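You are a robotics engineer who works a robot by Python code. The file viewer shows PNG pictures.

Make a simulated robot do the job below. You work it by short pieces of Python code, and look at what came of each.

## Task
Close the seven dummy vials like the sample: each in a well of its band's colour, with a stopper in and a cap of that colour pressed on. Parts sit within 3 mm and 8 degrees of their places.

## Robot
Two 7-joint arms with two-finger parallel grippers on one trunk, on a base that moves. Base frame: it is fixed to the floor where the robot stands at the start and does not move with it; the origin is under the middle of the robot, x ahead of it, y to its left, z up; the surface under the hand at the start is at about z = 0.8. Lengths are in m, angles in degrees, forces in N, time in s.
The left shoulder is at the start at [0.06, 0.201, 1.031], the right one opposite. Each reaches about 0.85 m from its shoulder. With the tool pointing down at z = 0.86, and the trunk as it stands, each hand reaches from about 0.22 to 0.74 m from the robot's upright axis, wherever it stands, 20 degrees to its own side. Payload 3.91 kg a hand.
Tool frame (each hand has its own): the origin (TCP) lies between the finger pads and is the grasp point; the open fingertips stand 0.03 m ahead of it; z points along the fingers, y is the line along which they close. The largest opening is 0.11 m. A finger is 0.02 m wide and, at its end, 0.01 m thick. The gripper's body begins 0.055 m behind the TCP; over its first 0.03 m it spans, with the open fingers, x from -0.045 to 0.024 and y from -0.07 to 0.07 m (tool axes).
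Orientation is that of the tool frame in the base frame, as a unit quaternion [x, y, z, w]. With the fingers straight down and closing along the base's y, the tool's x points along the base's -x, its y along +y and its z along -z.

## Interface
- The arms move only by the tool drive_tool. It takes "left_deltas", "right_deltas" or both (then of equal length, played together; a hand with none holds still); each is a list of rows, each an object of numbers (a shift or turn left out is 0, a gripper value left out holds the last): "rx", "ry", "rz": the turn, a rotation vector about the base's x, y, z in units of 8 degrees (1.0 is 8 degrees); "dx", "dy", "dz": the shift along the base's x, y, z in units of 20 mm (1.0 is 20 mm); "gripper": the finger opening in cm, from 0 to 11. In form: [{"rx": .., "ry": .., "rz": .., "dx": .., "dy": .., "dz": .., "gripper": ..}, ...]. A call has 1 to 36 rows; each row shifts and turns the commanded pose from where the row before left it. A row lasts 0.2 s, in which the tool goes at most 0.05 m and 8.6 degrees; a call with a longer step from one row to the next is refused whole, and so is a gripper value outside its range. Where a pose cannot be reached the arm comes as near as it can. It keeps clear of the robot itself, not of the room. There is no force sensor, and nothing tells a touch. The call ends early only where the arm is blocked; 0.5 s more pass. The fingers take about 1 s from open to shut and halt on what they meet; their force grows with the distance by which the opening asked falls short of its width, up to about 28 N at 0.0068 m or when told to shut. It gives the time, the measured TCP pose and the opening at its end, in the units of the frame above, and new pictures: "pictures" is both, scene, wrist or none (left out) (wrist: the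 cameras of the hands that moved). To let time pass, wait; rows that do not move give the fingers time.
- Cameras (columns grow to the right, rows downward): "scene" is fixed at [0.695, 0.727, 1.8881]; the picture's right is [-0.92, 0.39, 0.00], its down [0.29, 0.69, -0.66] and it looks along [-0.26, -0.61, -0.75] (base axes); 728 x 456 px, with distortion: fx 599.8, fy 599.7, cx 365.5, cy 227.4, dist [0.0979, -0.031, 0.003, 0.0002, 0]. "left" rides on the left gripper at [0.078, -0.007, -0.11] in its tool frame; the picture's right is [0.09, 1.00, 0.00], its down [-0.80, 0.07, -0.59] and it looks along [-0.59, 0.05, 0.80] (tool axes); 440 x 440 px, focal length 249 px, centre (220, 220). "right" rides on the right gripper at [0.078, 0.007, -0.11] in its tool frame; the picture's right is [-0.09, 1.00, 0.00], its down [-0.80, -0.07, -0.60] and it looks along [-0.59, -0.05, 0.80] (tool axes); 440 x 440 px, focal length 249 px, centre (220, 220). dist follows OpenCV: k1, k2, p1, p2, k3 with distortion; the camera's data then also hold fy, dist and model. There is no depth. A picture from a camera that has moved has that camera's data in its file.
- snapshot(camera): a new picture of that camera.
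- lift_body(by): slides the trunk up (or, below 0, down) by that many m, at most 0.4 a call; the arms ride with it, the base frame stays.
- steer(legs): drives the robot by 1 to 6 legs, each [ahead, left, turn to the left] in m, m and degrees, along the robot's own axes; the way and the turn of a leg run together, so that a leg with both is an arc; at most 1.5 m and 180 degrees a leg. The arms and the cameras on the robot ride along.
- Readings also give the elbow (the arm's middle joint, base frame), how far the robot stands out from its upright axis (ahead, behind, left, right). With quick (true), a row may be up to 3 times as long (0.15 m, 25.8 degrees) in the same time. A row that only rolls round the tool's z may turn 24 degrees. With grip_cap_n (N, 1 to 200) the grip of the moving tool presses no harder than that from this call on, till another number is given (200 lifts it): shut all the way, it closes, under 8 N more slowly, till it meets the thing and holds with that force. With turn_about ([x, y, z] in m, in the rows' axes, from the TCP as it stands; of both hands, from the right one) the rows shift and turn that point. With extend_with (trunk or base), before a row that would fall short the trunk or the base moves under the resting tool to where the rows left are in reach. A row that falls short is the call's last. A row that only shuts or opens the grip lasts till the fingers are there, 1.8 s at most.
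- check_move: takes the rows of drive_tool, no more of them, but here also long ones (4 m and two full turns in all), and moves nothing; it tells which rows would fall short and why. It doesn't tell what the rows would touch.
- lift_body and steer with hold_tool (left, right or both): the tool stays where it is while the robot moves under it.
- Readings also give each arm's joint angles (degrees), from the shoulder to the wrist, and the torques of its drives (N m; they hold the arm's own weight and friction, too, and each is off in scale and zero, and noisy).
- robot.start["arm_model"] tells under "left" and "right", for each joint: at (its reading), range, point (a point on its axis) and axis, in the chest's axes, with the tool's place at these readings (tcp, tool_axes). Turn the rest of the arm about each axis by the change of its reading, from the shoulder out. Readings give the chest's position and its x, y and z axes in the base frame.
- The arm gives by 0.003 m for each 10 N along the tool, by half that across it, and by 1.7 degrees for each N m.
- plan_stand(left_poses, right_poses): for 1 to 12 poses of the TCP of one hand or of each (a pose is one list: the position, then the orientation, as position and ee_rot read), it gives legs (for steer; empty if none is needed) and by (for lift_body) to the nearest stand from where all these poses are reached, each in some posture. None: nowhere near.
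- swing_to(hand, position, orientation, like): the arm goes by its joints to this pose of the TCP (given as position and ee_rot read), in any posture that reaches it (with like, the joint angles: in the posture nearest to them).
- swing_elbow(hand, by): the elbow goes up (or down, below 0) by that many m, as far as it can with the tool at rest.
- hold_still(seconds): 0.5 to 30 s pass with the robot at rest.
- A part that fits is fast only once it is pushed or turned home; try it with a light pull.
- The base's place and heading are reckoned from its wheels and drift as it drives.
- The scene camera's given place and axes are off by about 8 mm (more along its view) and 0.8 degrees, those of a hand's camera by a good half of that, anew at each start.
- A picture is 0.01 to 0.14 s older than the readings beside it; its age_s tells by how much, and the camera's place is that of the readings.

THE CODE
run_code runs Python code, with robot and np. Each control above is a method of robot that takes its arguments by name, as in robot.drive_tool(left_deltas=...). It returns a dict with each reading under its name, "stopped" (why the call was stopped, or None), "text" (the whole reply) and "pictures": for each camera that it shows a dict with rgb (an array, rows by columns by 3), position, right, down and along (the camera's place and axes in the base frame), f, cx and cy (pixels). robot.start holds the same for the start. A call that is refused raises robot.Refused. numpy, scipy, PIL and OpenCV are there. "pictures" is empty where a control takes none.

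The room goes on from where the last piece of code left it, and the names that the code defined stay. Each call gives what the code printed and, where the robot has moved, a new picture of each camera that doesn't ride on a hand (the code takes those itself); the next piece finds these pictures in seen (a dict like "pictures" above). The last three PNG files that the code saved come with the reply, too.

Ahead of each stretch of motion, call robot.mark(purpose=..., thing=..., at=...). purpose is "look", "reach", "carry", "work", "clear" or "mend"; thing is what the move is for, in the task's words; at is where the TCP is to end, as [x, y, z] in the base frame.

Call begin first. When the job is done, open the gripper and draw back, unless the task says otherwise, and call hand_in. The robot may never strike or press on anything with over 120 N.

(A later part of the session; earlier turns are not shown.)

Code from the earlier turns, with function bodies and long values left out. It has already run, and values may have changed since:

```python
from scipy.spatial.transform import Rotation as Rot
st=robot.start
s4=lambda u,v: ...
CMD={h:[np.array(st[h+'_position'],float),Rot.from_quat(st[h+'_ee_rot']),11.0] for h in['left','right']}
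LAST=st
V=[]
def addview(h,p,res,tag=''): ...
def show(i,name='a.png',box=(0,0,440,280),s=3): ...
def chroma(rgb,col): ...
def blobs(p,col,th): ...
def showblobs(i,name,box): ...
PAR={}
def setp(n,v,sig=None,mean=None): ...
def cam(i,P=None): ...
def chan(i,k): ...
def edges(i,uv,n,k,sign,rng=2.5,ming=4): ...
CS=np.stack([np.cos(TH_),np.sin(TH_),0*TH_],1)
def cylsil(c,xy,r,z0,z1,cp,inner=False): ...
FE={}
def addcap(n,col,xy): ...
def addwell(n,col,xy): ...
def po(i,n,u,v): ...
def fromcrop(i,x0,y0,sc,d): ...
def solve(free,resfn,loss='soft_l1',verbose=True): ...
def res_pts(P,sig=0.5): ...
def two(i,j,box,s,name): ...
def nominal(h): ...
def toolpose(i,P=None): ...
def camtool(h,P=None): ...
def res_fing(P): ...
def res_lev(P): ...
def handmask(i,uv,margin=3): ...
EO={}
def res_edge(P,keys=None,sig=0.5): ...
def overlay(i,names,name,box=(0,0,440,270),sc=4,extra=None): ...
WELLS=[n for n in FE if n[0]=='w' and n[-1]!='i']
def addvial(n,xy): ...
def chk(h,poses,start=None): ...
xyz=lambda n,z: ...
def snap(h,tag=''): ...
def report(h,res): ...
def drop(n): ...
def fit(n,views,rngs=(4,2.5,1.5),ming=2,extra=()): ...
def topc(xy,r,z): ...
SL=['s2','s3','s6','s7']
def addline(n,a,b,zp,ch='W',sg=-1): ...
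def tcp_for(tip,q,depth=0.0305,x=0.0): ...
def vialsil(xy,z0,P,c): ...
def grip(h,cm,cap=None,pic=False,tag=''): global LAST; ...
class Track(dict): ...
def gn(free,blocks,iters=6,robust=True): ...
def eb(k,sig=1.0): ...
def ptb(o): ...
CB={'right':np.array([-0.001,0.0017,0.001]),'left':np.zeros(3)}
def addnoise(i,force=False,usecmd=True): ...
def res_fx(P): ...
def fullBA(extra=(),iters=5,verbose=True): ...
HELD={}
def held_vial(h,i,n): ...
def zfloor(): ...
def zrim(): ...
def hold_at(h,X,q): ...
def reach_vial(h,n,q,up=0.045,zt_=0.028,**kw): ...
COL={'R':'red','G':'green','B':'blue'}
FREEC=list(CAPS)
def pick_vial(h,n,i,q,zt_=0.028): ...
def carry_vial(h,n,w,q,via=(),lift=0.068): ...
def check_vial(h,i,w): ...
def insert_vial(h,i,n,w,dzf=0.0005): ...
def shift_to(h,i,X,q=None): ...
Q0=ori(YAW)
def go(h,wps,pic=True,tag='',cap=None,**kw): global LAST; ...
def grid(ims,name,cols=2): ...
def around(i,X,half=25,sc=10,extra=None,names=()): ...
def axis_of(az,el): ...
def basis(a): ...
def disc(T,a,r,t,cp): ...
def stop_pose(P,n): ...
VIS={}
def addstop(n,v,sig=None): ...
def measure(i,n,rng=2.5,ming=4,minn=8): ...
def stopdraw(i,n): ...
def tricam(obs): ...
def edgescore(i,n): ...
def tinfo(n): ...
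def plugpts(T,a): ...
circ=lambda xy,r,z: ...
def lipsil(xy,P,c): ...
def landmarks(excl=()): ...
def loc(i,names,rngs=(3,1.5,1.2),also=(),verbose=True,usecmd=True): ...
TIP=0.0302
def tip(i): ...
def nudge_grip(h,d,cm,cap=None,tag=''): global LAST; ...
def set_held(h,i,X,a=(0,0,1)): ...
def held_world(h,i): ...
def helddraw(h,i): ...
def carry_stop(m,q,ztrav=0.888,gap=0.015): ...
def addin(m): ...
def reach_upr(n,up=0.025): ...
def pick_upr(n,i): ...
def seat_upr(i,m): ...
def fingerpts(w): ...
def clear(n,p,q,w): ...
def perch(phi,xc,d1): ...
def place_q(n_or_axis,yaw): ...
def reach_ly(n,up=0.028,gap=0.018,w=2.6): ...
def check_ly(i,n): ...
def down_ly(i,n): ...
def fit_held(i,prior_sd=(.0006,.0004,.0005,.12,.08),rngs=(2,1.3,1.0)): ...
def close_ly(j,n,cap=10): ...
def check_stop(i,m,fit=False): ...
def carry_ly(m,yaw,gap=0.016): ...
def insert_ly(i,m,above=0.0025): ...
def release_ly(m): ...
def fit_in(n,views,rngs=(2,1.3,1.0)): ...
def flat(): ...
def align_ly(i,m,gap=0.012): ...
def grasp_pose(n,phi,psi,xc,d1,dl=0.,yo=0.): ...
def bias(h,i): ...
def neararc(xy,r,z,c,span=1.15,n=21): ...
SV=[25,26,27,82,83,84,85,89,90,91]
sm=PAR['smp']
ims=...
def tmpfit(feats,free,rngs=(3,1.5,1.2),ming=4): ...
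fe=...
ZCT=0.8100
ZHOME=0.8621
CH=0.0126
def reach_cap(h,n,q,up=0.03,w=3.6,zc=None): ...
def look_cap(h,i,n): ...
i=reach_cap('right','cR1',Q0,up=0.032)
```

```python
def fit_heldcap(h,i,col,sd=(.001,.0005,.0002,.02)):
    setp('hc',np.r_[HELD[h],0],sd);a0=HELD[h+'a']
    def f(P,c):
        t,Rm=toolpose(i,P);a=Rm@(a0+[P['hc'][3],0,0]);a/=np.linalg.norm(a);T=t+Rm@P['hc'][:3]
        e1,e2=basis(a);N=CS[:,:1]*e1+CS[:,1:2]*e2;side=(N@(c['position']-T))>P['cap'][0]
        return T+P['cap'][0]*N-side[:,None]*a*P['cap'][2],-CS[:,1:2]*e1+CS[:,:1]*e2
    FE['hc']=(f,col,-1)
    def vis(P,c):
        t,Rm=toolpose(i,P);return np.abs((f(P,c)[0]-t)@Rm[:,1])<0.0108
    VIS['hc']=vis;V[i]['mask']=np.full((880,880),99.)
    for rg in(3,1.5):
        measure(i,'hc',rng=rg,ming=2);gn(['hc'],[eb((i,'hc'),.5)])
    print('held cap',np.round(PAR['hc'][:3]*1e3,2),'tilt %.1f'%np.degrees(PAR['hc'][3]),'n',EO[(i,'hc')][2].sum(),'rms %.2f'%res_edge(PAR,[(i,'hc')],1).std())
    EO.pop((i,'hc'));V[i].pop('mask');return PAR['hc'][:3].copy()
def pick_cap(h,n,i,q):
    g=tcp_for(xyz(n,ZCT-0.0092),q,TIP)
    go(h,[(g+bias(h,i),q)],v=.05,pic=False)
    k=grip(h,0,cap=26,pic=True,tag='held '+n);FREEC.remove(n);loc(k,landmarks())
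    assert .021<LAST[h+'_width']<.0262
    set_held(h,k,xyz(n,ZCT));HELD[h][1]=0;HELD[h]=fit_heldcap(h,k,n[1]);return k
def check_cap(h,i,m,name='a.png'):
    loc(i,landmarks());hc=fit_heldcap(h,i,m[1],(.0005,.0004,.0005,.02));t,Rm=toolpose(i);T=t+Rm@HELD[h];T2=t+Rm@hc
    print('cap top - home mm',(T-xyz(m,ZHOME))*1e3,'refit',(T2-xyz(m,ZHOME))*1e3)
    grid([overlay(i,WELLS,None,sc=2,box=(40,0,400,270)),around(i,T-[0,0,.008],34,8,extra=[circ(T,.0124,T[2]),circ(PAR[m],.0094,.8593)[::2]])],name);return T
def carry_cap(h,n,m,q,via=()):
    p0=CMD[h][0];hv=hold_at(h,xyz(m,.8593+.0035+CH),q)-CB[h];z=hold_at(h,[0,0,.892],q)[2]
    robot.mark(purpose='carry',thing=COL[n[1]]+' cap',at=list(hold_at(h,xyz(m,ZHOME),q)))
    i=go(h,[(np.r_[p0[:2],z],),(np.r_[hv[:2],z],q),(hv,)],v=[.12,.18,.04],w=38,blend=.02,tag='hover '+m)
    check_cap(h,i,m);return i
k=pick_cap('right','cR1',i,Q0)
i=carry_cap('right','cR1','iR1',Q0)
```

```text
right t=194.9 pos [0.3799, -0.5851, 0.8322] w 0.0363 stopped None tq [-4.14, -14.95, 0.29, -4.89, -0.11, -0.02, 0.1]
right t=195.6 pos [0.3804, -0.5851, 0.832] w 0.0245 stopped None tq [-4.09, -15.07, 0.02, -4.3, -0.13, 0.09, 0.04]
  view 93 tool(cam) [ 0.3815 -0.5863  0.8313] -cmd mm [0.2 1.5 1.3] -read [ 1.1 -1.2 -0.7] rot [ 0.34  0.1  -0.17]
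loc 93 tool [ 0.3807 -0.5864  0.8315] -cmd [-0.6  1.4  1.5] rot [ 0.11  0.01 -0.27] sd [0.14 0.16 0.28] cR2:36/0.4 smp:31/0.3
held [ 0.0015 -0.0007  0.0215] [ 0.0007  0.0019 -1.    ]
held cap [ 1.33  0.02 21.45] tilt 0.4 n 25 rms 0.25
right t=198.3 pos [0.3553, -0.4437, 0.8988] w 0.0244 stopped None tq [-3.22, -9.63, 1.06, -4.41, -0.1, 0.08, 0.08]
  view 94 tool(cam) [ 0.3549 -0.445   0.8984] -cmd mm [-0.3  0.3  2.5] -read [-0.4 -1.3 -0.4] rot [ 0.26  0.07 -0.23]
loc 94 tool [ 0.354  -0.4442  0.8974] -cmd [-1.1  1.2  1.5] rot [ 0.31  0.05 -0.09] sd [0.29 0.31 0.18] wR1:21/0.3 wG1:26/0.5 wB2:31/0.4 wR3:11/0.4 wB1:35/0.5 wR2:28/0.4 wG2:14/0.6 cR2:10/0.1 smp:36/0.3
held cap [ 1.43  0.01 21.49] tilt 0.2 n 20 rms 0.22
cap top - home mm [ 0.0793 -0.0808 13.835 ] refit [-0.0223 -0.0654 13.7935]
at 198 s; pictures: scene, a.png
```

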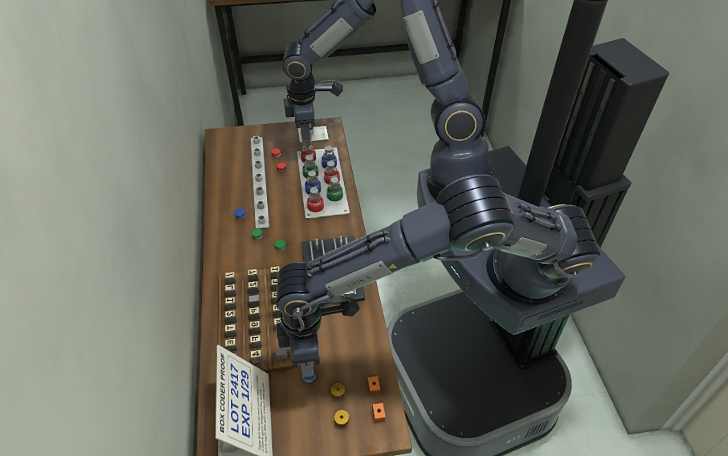

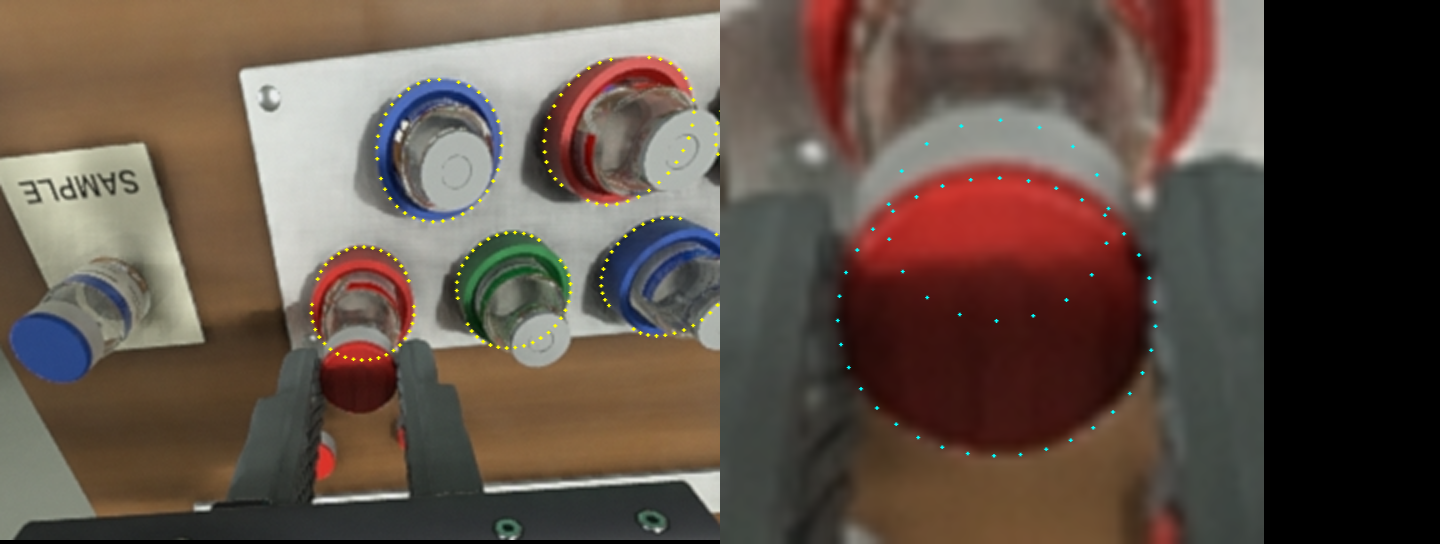

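```python
tg=shift_to('right',i,xyz('iR1',ZHOME-0.001))
j=go('right',[(tg,)],v=.015,tag='on iR1');T=check_cap('right',j,'iR1')
```

```text
right t=199.9 pos [0.355, -0.4437, 0.8839] w 0.0244 stopped None tq [-2.93, -10.2, 0.69, -3.71, -0.16, -0.1, 0.01]
  view 95 tool(cam) [ 0.3556 -0.4441  0.8824] -cmd mm [0.5 1.3 0.8] -read [ 0.6 -0.4 -1.5] rot [ 0.37  0.14 -0.09]
loc 95 tool [ 0.3551 -0.4444  0.8831] -cmd [0.  0.9 1.5] rot [ 0.31  0.03 -0.11] sd [0.27 0.29 0.17] wR1:21/0.4 wG1:25/0.5 wB2:31/0.5 wR3:8/0.5 wB1:32/0.5 wR2:25/0.4 cR2:10/0.2 smp:36/0.3
held cap [ 1.46 -0.03 21.41] tilt 0.5 n 23 rms 0.21
cap top - home mm [ 1.1814 -0.3182 -0.4553] refit [ 1.047  -0.3447 -0.4149]
at 200 s; pictures: scene, a.png
```

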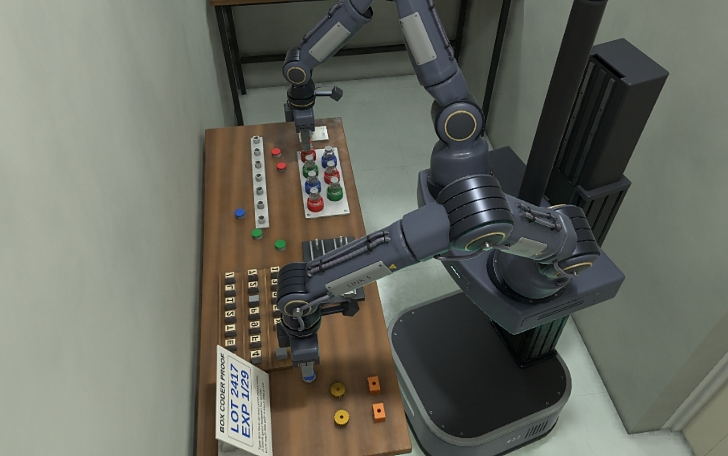

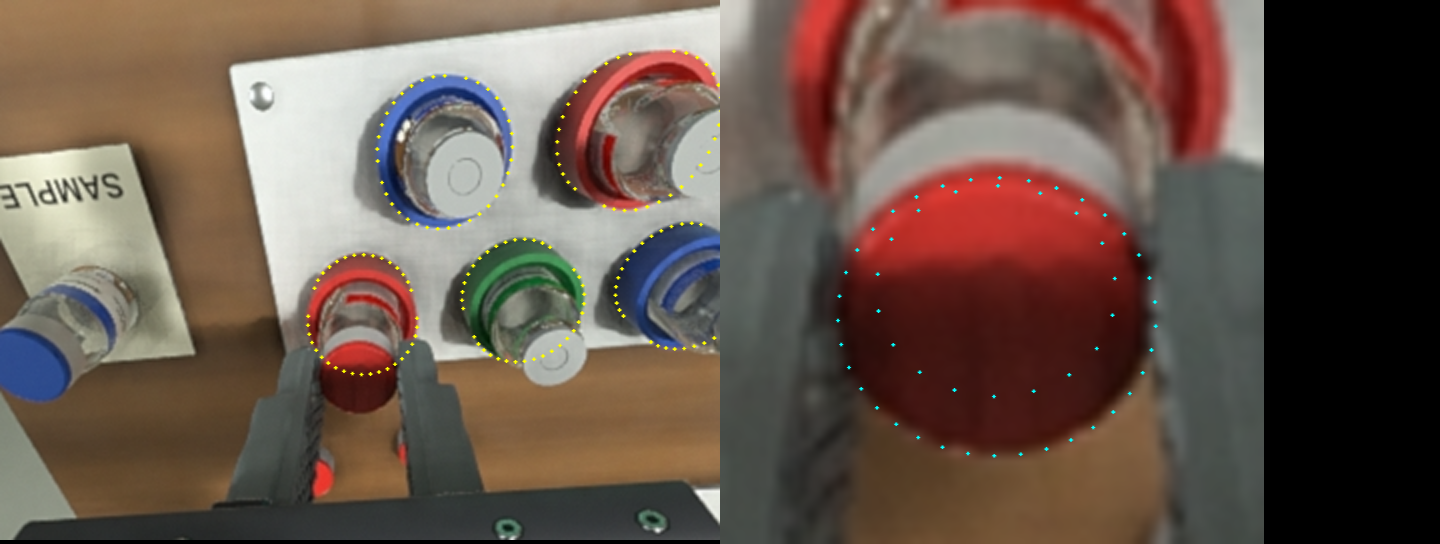

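```python
def jac(h,ang):
    m=st['arm_model'][h];P_=np.array(m['point'],float);A=np.array(m['axis'],float);tcp=np.array(m['tcp'],float)
    for k in range(7):
        r_=Rot.from_rotvec(A[k]/np.linalg.norm(A[k])*np.radians(ang[k]-m['at'][k]));o=P_[k].copy()
        P_[k+1:]=o+r_.apply(P_[k+1:]-o) if k<6 else P_[k+1:]
        if k<6: A[k+1:]=r_.apply(A[k+1:])
        tcp=o+r_.apply(tcp-o)
    return np.cross(A,tcp-P_)
def force(h,r0,r1):
    J=jac(h,r1[h+'_joint angles']);dt=np.array(r1[h+'_joint torques'])-r0[h+'_joint torques'];w=np.array([1,1,1,1,2,2,2.])
    return -np.linalg.lstsq(J*w[:,None],dt*w,rcond=None)[0]
r0=LAST
robot.mark(purpose='work',thing='red cap',at=list(tg))
j=go('right',[(CMD['right'][0]+[-.0007,.0002,-.011],)],v=.014,tag='press iR1');T=check_cap('right',j,'iR1');print('force on hand',force('right',r0,LAST))
```

```text
right t=201.2 pos [0.354, -0.4438, 0.8811] w 0.0247 stopped None tq [-0.5, -4.1, -0.26, -0.44, -0.18, -0.33, 0.06]
  view 96 tool(cam) [ 0.3551 -0.4423  0.8801] -cmd mm [0.7 2.9 9.5] -read [ 1.1  1.5 -1. ] rot [ 0.2  -0.19  0.08]
loc 96 tool [ 0.3548 -0.4441  0.8805] -cmd [0.4 1.1 9.9] rot [ 0.15 -0.19  0.01] sd [0.27 0.29 0.17] wR1:23/0.4 wG1:25/0.4 wB2:29/0.4 wR3:8/0.6 wB1:30/0.5 wR2:27/0.4 smp:36/0.3
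held cap [ 0.65 -0.23 20.94] tilt 0.9 n 24 rms 0.37
cap top - home mm [ 0.8949 -0.0262 -3.0767] refit [ 1.5026 -0.4304 -2.5637]
force on hand [-0.6014  1.1938 18.5136]
at 201 s; pictures: scene, a.png
```

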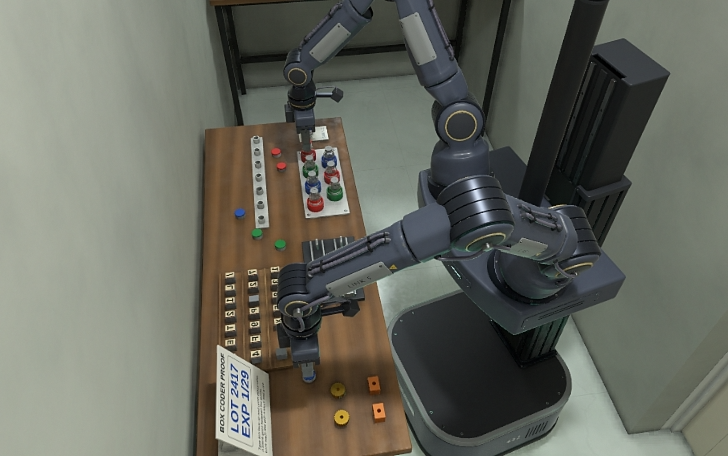

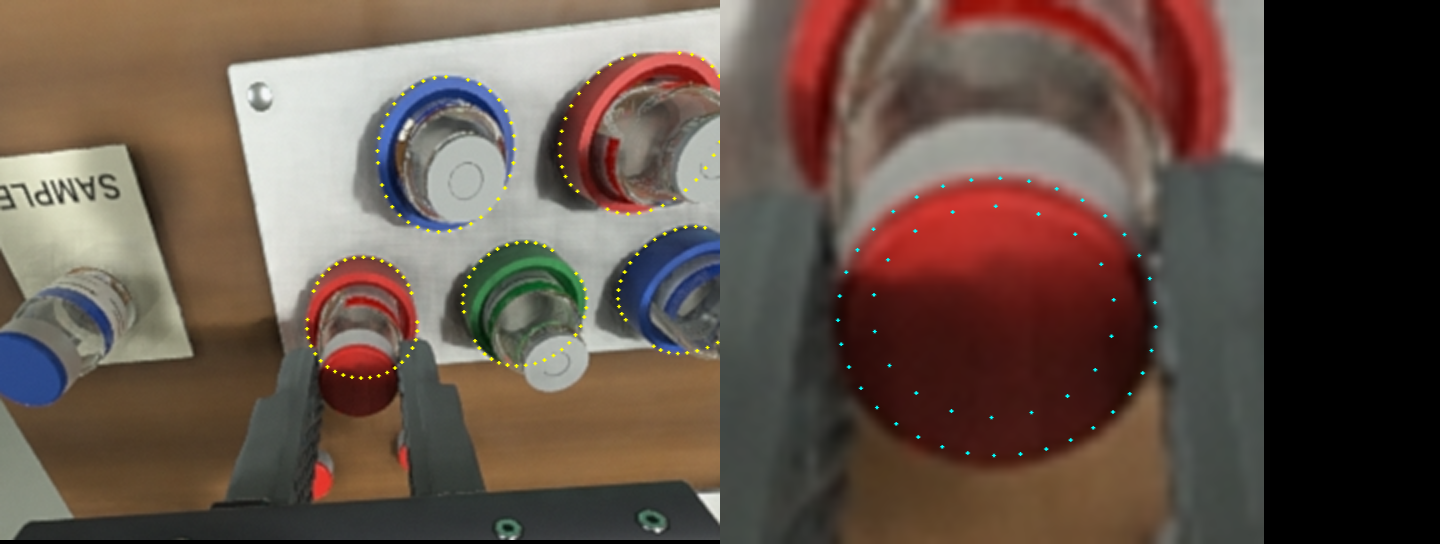

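```python
import inspect
rp=LAST
robot.mark(purpose='work',thing='red cap',at=[0.3548,-0.4441,0.886])
p=CMD['right'][0]
j=go('right',[(p+[0,0,0.0155],)],v=.025,tag='pull R1')
loc(j,landmarks(['iR1']))
print(toolpose(j)[0],toolpose(96)[0], force('right',rp,LAST))
X=xyz('iR1',.845)
grid([around(96,X,50,8),around(j,X,50,8)],'a.png')
```

```text
right t=202.7 pos [0.3555, -0.4417, 0.8882] w 0.0244 stopped None tq [-3.23, -10.32, 0.83, -4.37, -0.12, 0.12, 0.01]
  view 97 tool(cam) [ 0.3545 -0.4427  0.8882] -cmd mm [0.1 2.5 2.2] -read [-1. -1.  0.] rot [ 0.28 -0.03 -0.06]
loc 97 tool [ 0.3551 -0.4433  0.8876] -cmd [0.7 1.8 1.6] rot [ 0.25 -0.06 -0.03] sd [0.27 0.29 0.17] wR1:23/0.5 wG1:24/0.3 wB2:29/0.4 wR3:10/0.5 wB1:34/0.4 wR2:25/0.4 wG2:8/0.5 cR2:8/0.2 smp:36/0.3
[ 0.3551 -0.4433  0.8876] [ 0.3548 -0.4441  0.8805] [  0.6872  -1.508  -19.8316]
at 203 s; pictures: scene, a.png
```

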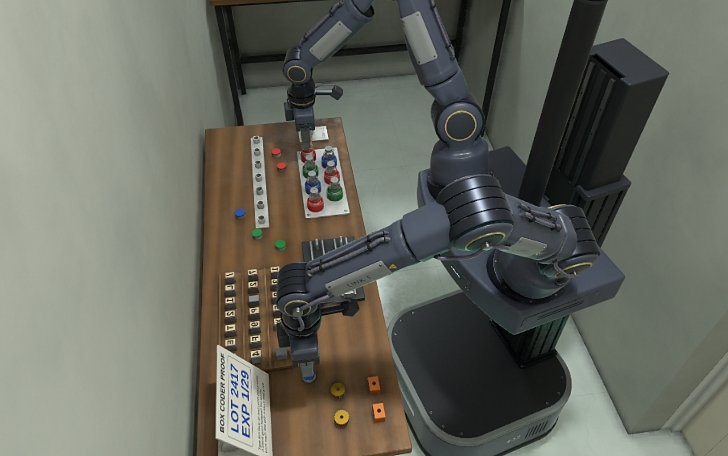

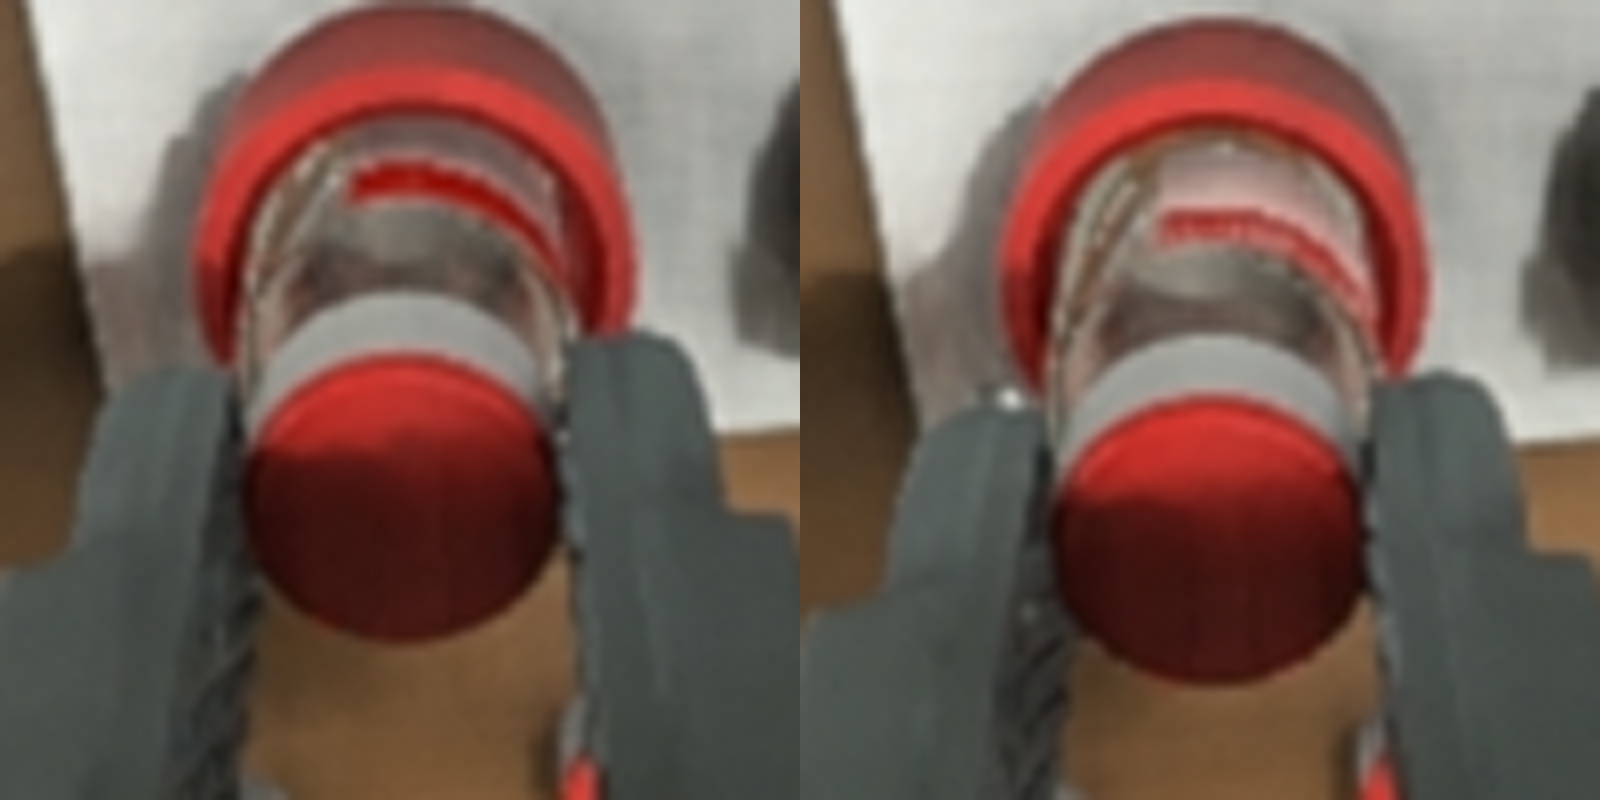

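```python
hc=fit_heldcap('right',97,'R',(.001,.0005,.002,.02))
t,Rm=toolpose(97);print((t+Rm@hc-xyz('iR1',ZHOME))*1e3)
hc=fit_heldcap('right',96,'R',(.001,.0005,.002,.02))
t,Rm=toolpose(96);print((t+Rm@hc-xyz('iR1',ZHOME))*1e3)
print([(i,V[i].get('tag'),np.round(toolpose(i)[0],4)) for i in range(90,98)])
print(PAR['iR1'],PAR['wR1'])
```

```text
held cap [ 0.98 -0.1  19.83] tilt 0.4 n 23 rms 0.31
[1.4792 0.5646 5.6719]
held cap [ 0.99 -0.21 20.26] tilt 0.5 n 24 rms 0.38
[ 1.1713 -0.3317 -1.8886]
[(90, 'in mR1', array([ 0.3411, -0.4322,  0.8844])), (91, 'released mR1', array([ 0.3405, -0.4327,  0.8824])), (92, 'hover cR1', array([ 0.3779, -0.587 ,  0.8535])), (93, 'held cR1', array([ 0.3807, -0.5864,  0.8315])), (94, 'hover iR1', array([ 0.354 , -0.4442,  0.8974])), (95, 'on iR1', array([ 0.3551, -0.4444,  0.8831])), (96, 'press iR1', array([ 0.3548, -0.4441,  0.8805])), (97, 'pull R1', array([ 0.3551, -0.4433,  0.8876]))]
[ 0.3526 -0.4437  0.8592 -0.0005 -0.0019] [ 0.3528 -0.4426]
at 203 s; pictures: none, as the robot has not moved
```

```python
robot.mark(purpose='carry',thing='capped red vial',at=[0.3545,-0.4438,0.8815])
p=CMD['right'][0]
go('right',[(p+[-.0005,-.0003,-0.0062],)],v=.02,pic=False)
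robot.mark(purpose='clear',thing='red cap',at=[0.3545,-0.4438,0.8815])
j=grip('right',3.6,pic=True,tag='released cap R1')
loc(j,landmarks())
X=xyz('iR1',.845)
grid([around(95,X,50,8),around(j,X,50,8,extra=[circ(PAR['iR1'],.0124,ZHOME)[::2]])],'a.png')
```

```text
right t=203.8 pos [0.355, -0.4418, 0.8822] w 0.0244 stopped None tq [-2.85, -10.0, 0.52, -3.87, -0.23, 0.0, 0.05]
right t=204.5 pos [0.355, -0.4421, 0.8824] w 0.0361 stopped None tq [-3.31, -10.58, 0.84, -3.81, -0.14, 0.06, 0.06]
  view 98 tool(cam) [ 0.3556 -0.4434  0.8805] -cmd mm [1.7 2.  0.6] -read [ 0.6 -1.3 -1.9] rot [ 0.29  0.01 -0.1 ]
loc 98 tool [ 0.355  -0.4439  0.8809] -cmd [1.1 1.5 1.1] rot [ 0.25 -0.04 -0.07] sd [0.25 0.28 0.17] wR1:23/0.4 wG1:24/0.4 wB2:29/0.3 wR3:8/0.5 wB1:32/0.5 wR2:28/0.4 cR2:12/0.2 cR3:15/0.2 smp:36/0.3
at 205 s; pictures: scene, a.png
```

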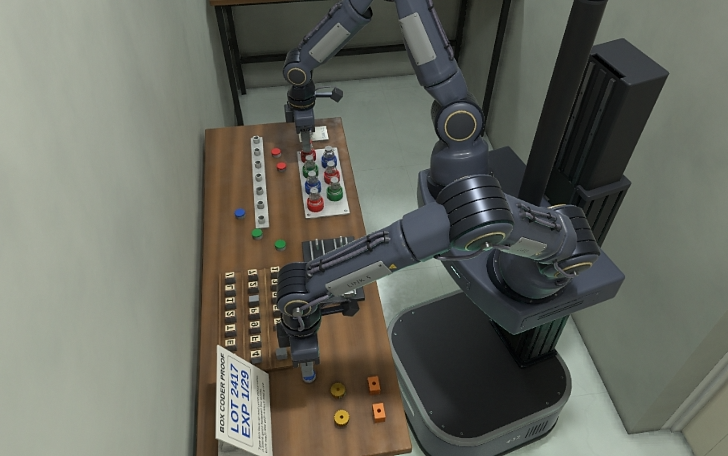

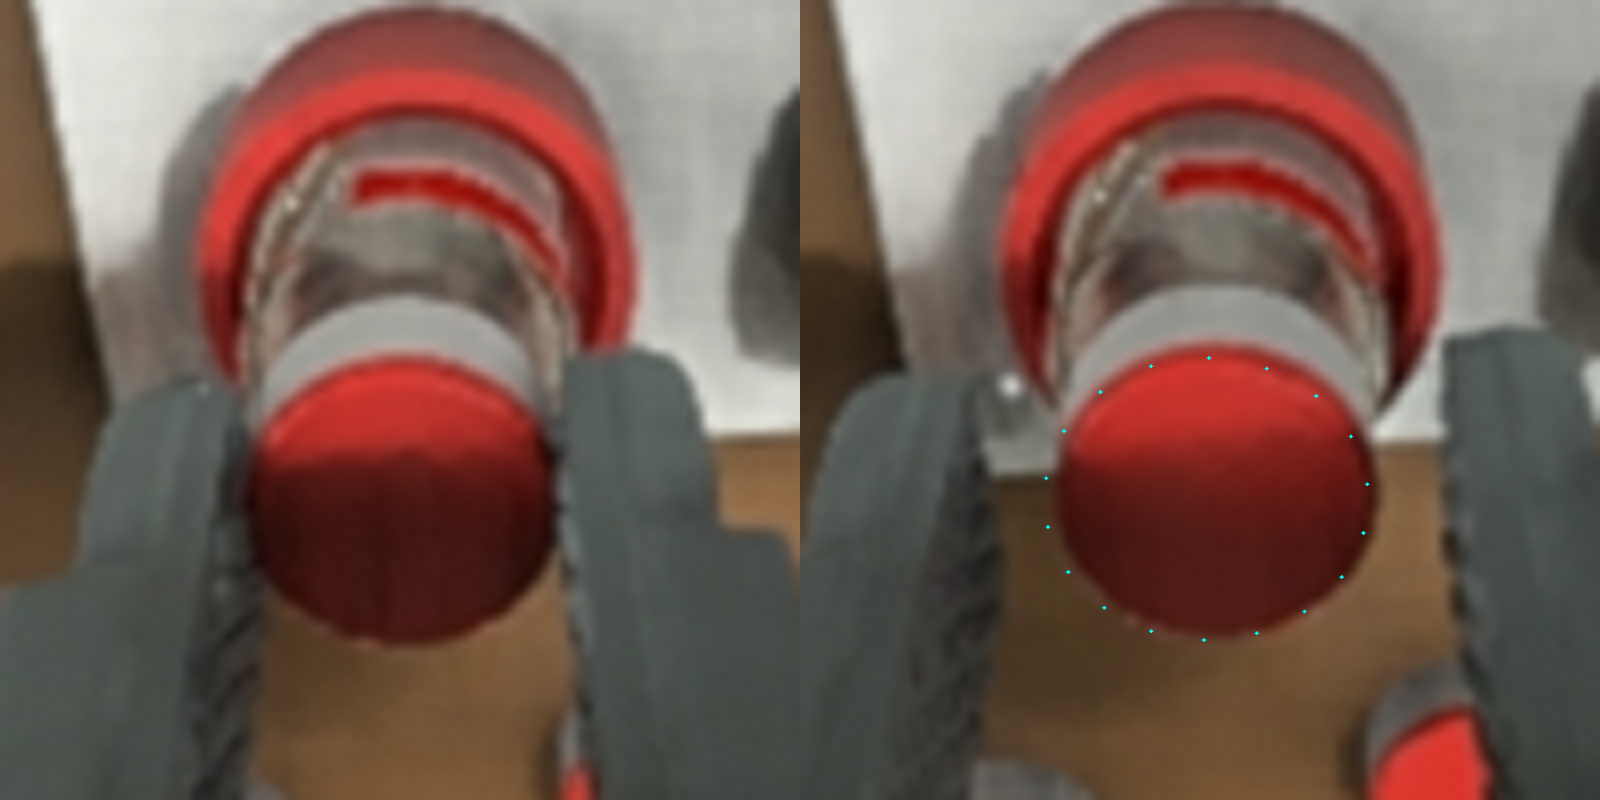

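```python
i=reach_cap('right','cR3',Q0,up=0.022)
```

```text
right t=206.8 pos [0.4294, -0.4362, 0.8535] w 0.0361 stopped None tq [-4.8, -12.41, 0.88, -4.37, -0.07, 0.18, 0.07]
  view 99 tool(cam) [ 0.4292 -0.4361  0.8528] -cmd mm [-2.1  1.7  0.8] -read [-0.2  0.1 -0.7] rot [ 0.32 -0.01 -0.19]
loc 99 tool [ 0.4297 -0.4368  0.8526] -cmd [-1.6  1.   0.6] rot [ 0.18  0.02 -0.09] sd [0.23 0.27 0.21] wR1:19/0.5 wG1:17/0.6 wB2:16/0.4 cR2:26/0.2 s3:14/0.1 s6:16/0.1
cR3 [ 0.4301 -0.4363] sd [0.0001 0.0001] n [36] rms 0.19
moved mm [0.0117 0.1254] tip - cap top [-0.3743 -0.4617 12.4456]
at 207 s; pictures: scene, c.png
```

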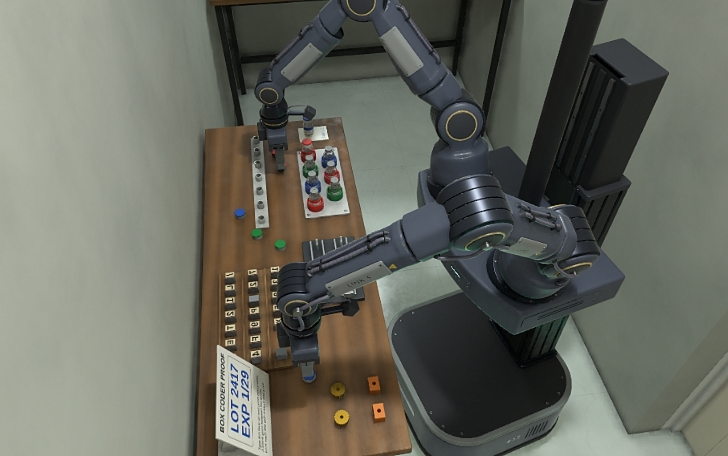

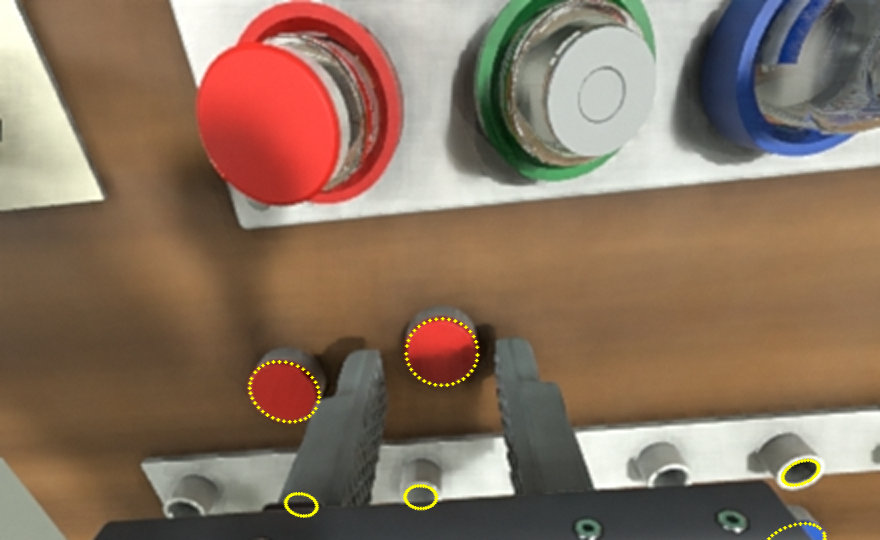

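```python
k=pick_cap('right','cR3',i,Q0)
i=carry_cap('right','cR3','iR3',Q0)
```

```text
right t=208.1 pos [0.4308, -0.4344, 0.8313] w 0.0361 stopped None tq [-4.25, -12.84, 0.77, -4.09, -0.09, 0.08, 0.01]
right t=209.1 pos [0.432, -0.4327, 0.8317] w 0.024 stopped None tq [-4.33, -13.09, 0.71, -3.69, -0.1, 0.06, 0.02]
  view 100 tool(cam) [ 0.4311 -0.4351  0.8317] -cmd mm [-0.4  2.3  1.7] -read [-0.9 -2.4  0. ] rot [ 0.29  0.12 -0.16]
loc 100 tool [ 0.4318 -0.4348  0.831 ] -cmd [0.3 2.6 1. ] rot [ 0.24  0.07 -0.05] sd [0.23 0.25 0.21] wR1:16/0.4 wG1:14/0.6 wB2:12/0.5 cR2:36/0.4
held [ 0.0013 -0.0019  0.021 ] [ 0.0022  0.0037 -1.    ]
held cap [ 1.32  0.04 20.96] tilt -0.1 n 26 rms 0.19
right t=212.2 pos [0.3973, -0.2675, 0.8979] w 0.024 stopped None tq [-3.63, -8.53, 1.25, -3.75, -0.11, 0.05, 0.0]
  view 101 tool(cam) [ 0.3962 -0.267   0.8968] -cmd mm [-2.   2.6  1.4] -read [-1.1  0.5 -1.1] rot [ 0.16  0.12 -0.13]
loc 101 tool [ 0.3972 -0.268   0.8966] -cmd [-1.   1.5  1.2] rot [ 0.09  0.03 -0.11] sd [0.3  0.24 0.27] wR1:16/0.4 wG1:27/0.3 wB2:24/0.2 wR3:21/0.3 wB1:14/0.2 wR2:26/0.2 wG2:30/0.5 cR2:36/0.2 cG2:36/0.4
held cap [ 1.38  0.02 21.14] tilt -0.6 n 26 rms 0.27
cap top - home mm [ 0.1391  0.1788 13.4979] refit [ 0.0739  0.1779 13.318 ]
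at 212 s; pictures: scene, a.png
```

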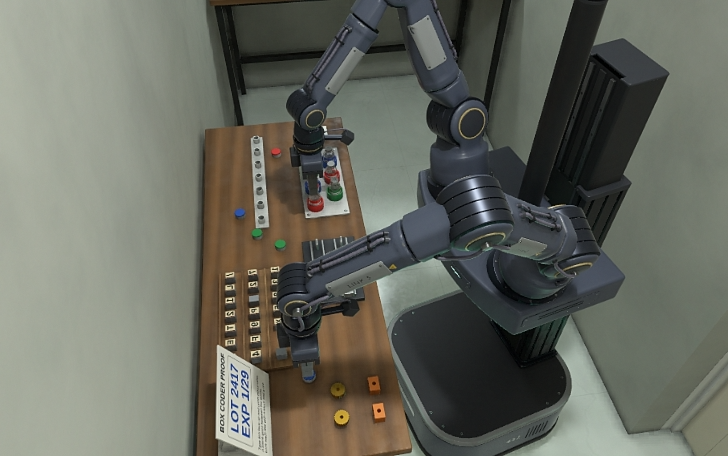

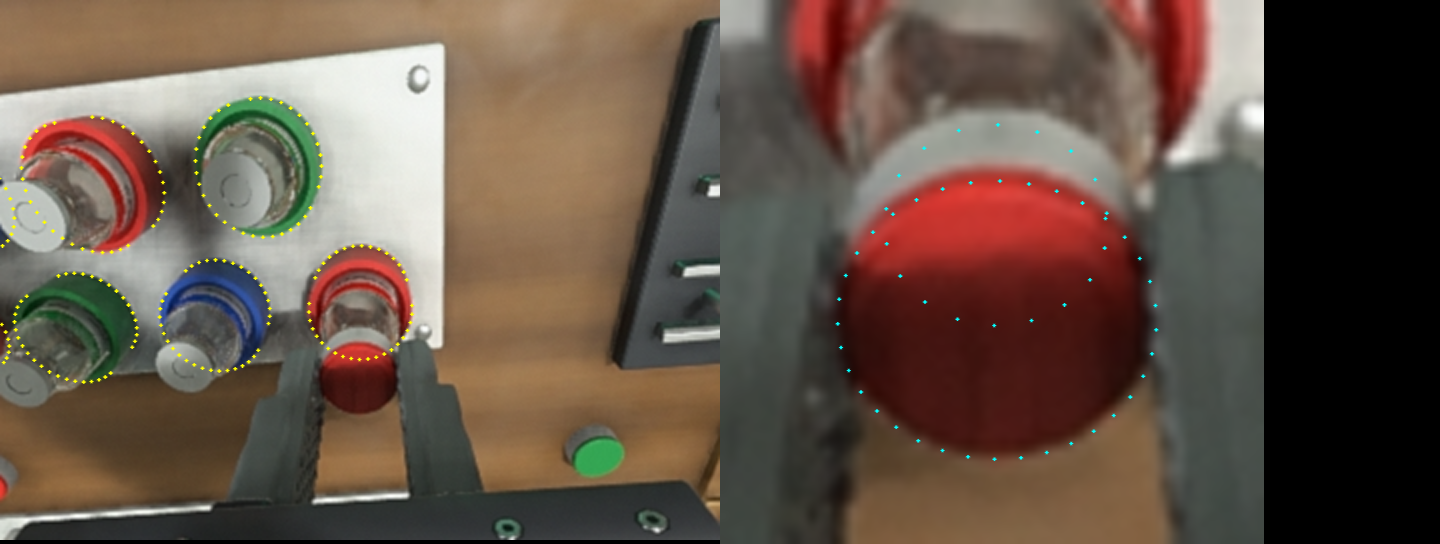

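```python
def cap_state(h,j,m):
    loc(j,landmarks());hc=fit_heldcap(h,j,m[1],(.0005,.0004,.002,.02));t,Rm=toolpose(j);d=(t+Rm@hc-xyz(m,ZHOME))*1e3
    print('cap top - home mm',np.round(d,2),'slip mm %.2f'%((HELD[h][2]-hc[2])*1e3));return d,hc
def seat_cap(h,i,m,depth=.012):
    global RP
    robot.mark(purpose='work',thing=COL[m[1]]+' cap',at=list(shift_to(h,i,xyz(m,ZHOME))+CB[h]))
    r0=LAST
    j=go(h,[(shift_to(h,i,xyz(m,ZHOME-0.001)),)],v=.018,tag='on '+m)
    d,hc=cap_state(h,j,m);F=force(h,r0,LAST);print('F',F)
    if abs(d[2])>1.5 or np.abs(d[:2]).max()>2: print('NOT SEATED');return j,None
    RP=LAST
    k=go(h,[(CMD[h][0]-[0,0,depth],)],v=.02,tag='press '+m)
    cap_state(h,k,m);print('F',force(h,RP,LAST))
    return j,k
j,k=seat_cap('right',i,'iR3')
X=xyz('iR3',.845)
grid([around(v_,X,50,8) for v_ in (j,k) if v_],'a.png')
```

```text
right t=213.8 pos [0.3973, -0.266, 0.8835] w 0.0242 stopped None tq [-2.94, -7.93, 0.92, -3.38, -0.12, 0.04, -0.01]
  view 102 tool(cam) [ 0.3969 -0.268   0.8825] -cmd mm [-1.3  1.7  1.5] -read [-0.4 -2.  -1. ] rot [ 0.3   0.11 -0.1 ]
loc 102 tool [ 0.3983 -0.2674  0.8828] -cmd [0.1 2.3 1.8] rot [ 0.08  0.01 -0.05] sd [0.29 0.23 0.27] wR1:10/0.4 wG1:26/0.3 wB2:27/0.4 wR3:21/0.4 wR2:27/0.2 wG2:29/0.5 cR2:29/0.2 cG2:20/0.2
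held cap [ 0.5   0.02 21.58] tilt -3.1 n 26 rms 0.30
cap top - home mm [ 1.97  0.57 -0.84] slip mm -0.62
F [-0.0423  0.6757  2.3903]
right t=215.3 pos [0.3984, -0.2672, 0.8769] w 0.0243 stopped None tq [-1.93, -3.57, 0.4, -1.24, 0.02, -0.77, 0.06]
  view 103 tool(cam) [ 0.3985 -0.2669  0.8777] -cmd mm [0.3 2.8 8.7] -read [0.1 0.3 0.8] rot [ 0.04 -0.05 -0.11]
loc 103 tool [ 0.3983 -0.2675  0.8775] -cmd [0.2 2.2 8.4] rot [-0.07 -0.07 -0.04] sd [0.28 0.23 0.28] wR1:12/0.5 wG1:27/0.3 wB2:29/0.4 wR3:20/0.3 wR2:27/0.2 wG2:30/0.5 cR2:24/0.2 cG2:15/0.2
held cap [ 1.15 -0.08 17.53] tilt 0.1 n 26 rms 0.25
cap top - home mm [ 1.42  0.5  -2.15] slip mm 3.43
F [-2.9116 -1.2749 15.4823]
at 215 s; pictures: scene, a.png
```

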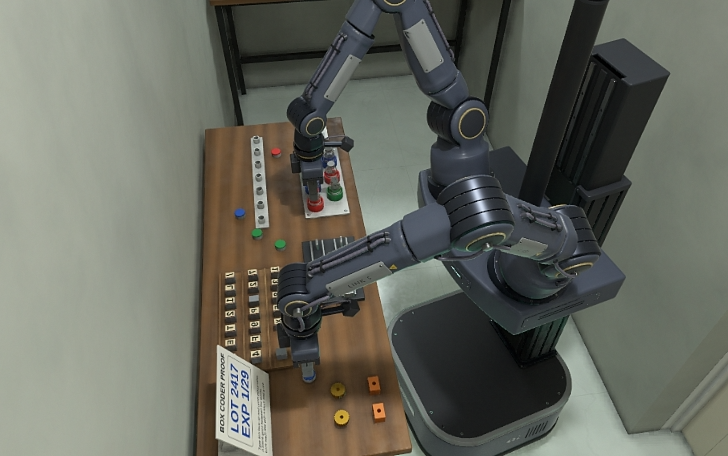

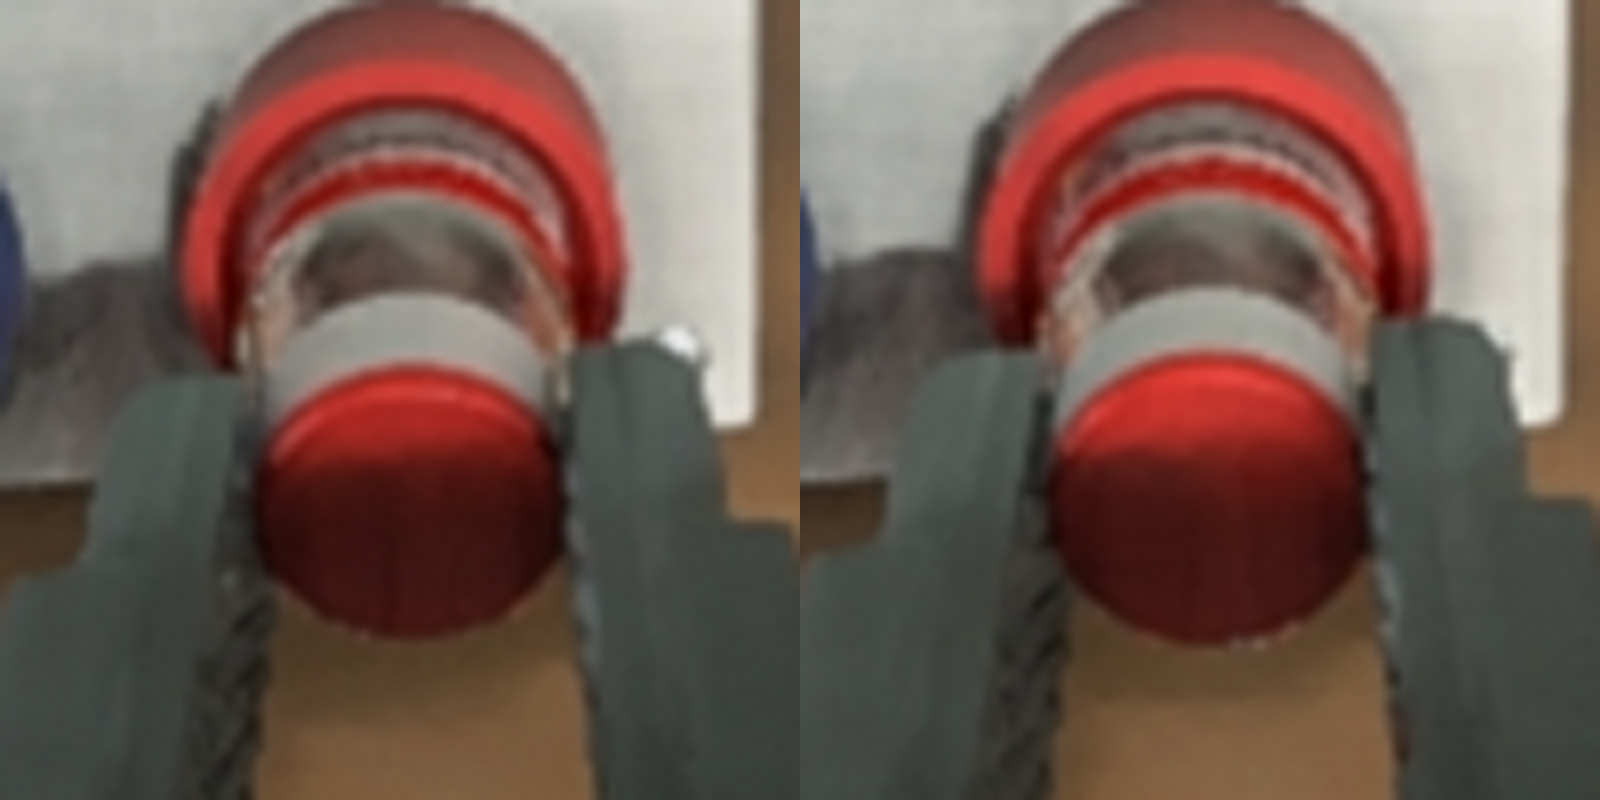

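```python
def pull_cap(h,k,m,lift=.003):
    hc=PAR['hc'][:3].copy();t,Rm=toolpose(k);top=(t+Rm@hc)[2]
    z=t[2]+(ZHOME+lift-top)+.0003-CB[h][2]-.0004
    p=CMD[h][0].copy();p[2]=z
    j=go(h,[(p,)],v=.03,tag='pull '+m);d,hc=cap_state(h,j,m)
    X=xyz(m,.845)
    ims=[]
    for v_ in (k,j):
        c=cam(v_);ims.append(around(v_,X,50,8,extra=[neararc(PAR[m],.0151,z_,c,n=9)[0] for z_ in (.8292,.8368)]))
    grid(ims,'a.png');return j,d
j2,d=pull_cap('right',k,'iR3')
```

```text
right t=216.9 pos [0.3983, -0.2658, 0.884] w 0.0241 stopped None tq [-3.88, -9.33, 1.4, -3.87, -0.06, -0.12, 0.03]
  view 104 tool(cam) [ 0.3975 -0.2679  0.8829] -cmd mm [-0.7  1.8  1.3] -read [-0.8 -2.1 -1.1] rot [ 0.11  0.15 -0.07]
loc 104 tool [ 0.3985 -0.2673  0.8828] -cmd [0.3 2.4 1.3] rot [ 0.01  0.06 -0.06] sd [0.29 0.23 0.27] wR1:14/0.6 wG1:26/0.3 wB2:27/0.3 wR3:24/0.4 wR2:27/0.3 wG2:29/0.4 cR2:29/0.2 cG2:20/0.2
held cap [ 1.18 -0.12 17.23] tilt 0.1 n 26 rms 0.34
cap top - home mm [1.51 0.67 3.49] slip mm 3.72
at 217 s; pictures: scene, a.png
```

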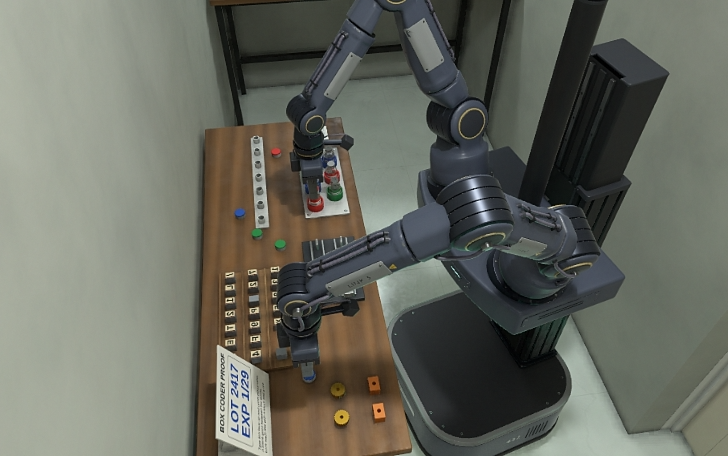

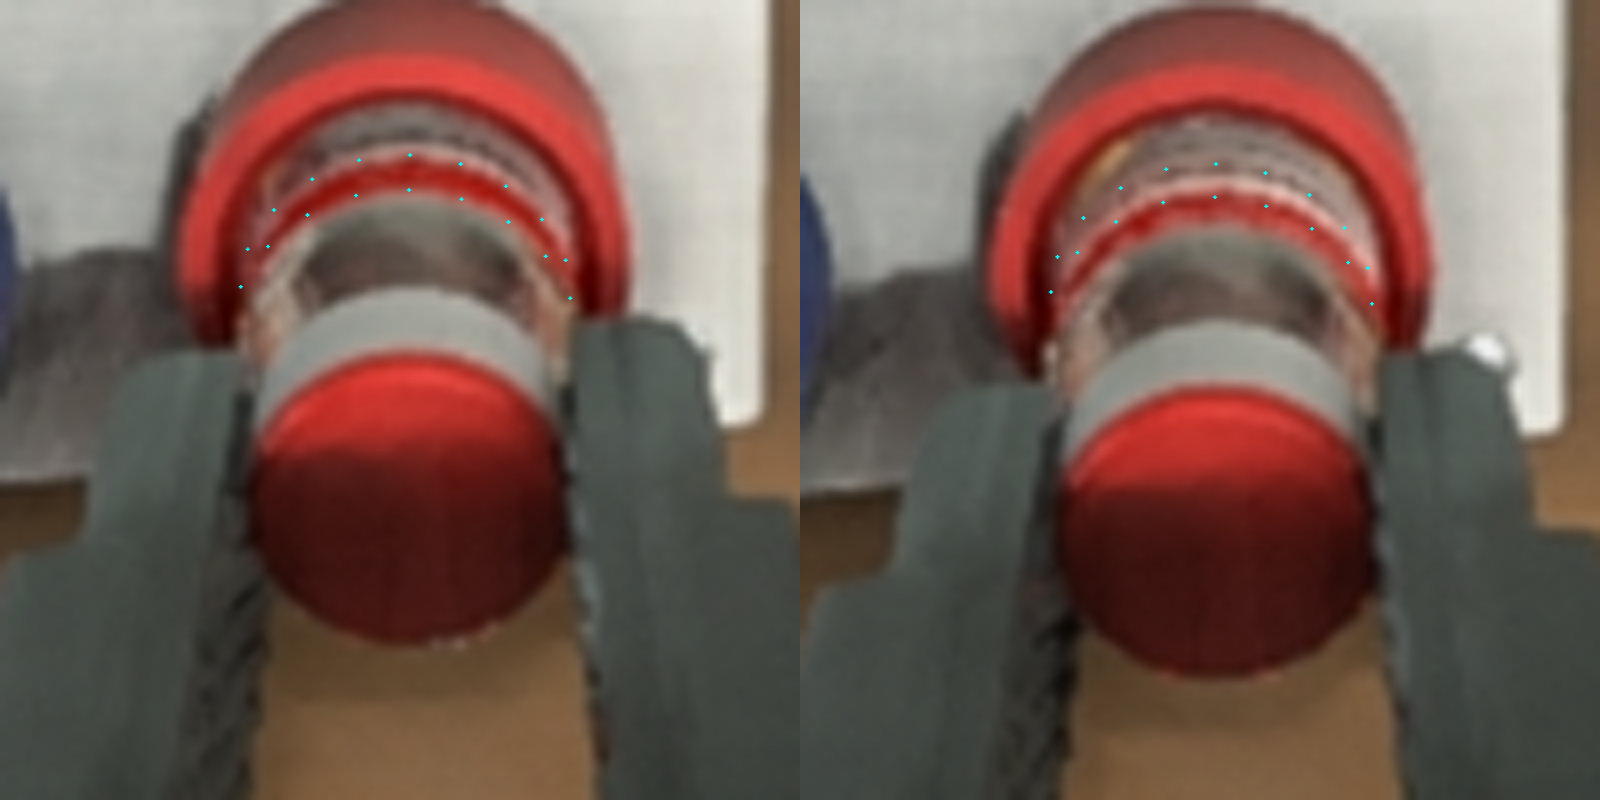

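```python
def drop_cap(h,m,d):
    p=CMD[h][0]+np.r_[-d[:2]*.0004,-(d[2]+2.0)*1e-3]
    robot.mark(purpose='clear',thing=COL[m[1]]+' cap',at=list(p+CB[h]))
    go(h,[(p,)],v=.025,pic=False)
    j=grip(h,3.6,pic=True,tag='released cap '+m);loc(j,landmarks())
    around(j,xyz(m,.845),50,6,extra=[neararc(PAR[m],.0151,z_,cam(j),n=9)[0] for z_ in (.8292,.8368)]+[circ(PAR[m],.0124,ZHOME)[::2]]).save('b.png')
    return j
j3=drop_cap('right','iR3',d)
i=reach_cap('right','cR2',Q0,up=0.026)
```

```text
right t=217.7 pos [0.3984, -0.2677, 0.8786] w 0.0241 stopped None tq [-4.4, -8.71, 1.14, -3.5, -0.14, -0.04, 0.07]
right t=218.5 pos [0.3976, -0.2661, 0.8779] w 0.0359 stopped None tq [-4.37, -9.51, 1.26, -3.7, -0.07, 0.15, 0.06]
  view 105 tool(cam) [ 0.398  -0.2681  0.8781] -cmd mm [0.4 1.9 2. ] -read [ 0.4 -2.   0.2] rot [ 0.22  0.19 -0.14]
loc 105 tool [ 0.3982 -0.2679  0.8772] -cmd [0.6 2.1 1.1] rot [ 0.06  0.07 -0.08] sd [0.28 0.23 0.27] wR1:10/0.5 wG1:28/0.4 wB2:26/0.3 wR3:28/0.4 wR2:27/0.2 wG2:29/0.4 cR2:23/0.2 cG2:15/0.1
Traceback (most recent call last):
  File "code90", line 8, in <module>
    j3=drop_cap('right','iR3',d)
  File "code90", line 6, in drop_cap
    around(j,xyz(m,.845),50,6,extra=[neararc(PAR[m],.0151,z_,cam(j),n=9)[0] for z_ in (.8292,.8368)]+[circ(PAR[m],.0124,ZHOME)[::2]]).save('b.png')
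    ^^^^^^^^^^^^^^^^^^^^^^^^^^^^^^^^^^^^^^^^^^^^^^^^^^^^^^^^^^^^^^^^^^^^^^^^^^^^^^^^^^^^^^^^^^^^^^^^^^^^^^^^^^^^^^^^^^^^^^^^^^^^^^^^^^^^^^
AttributeError: 'numpy.ndarray' object has no attribute 'save'. Did you mean: 'ravel'?
at 219 s; pictures: scene
```

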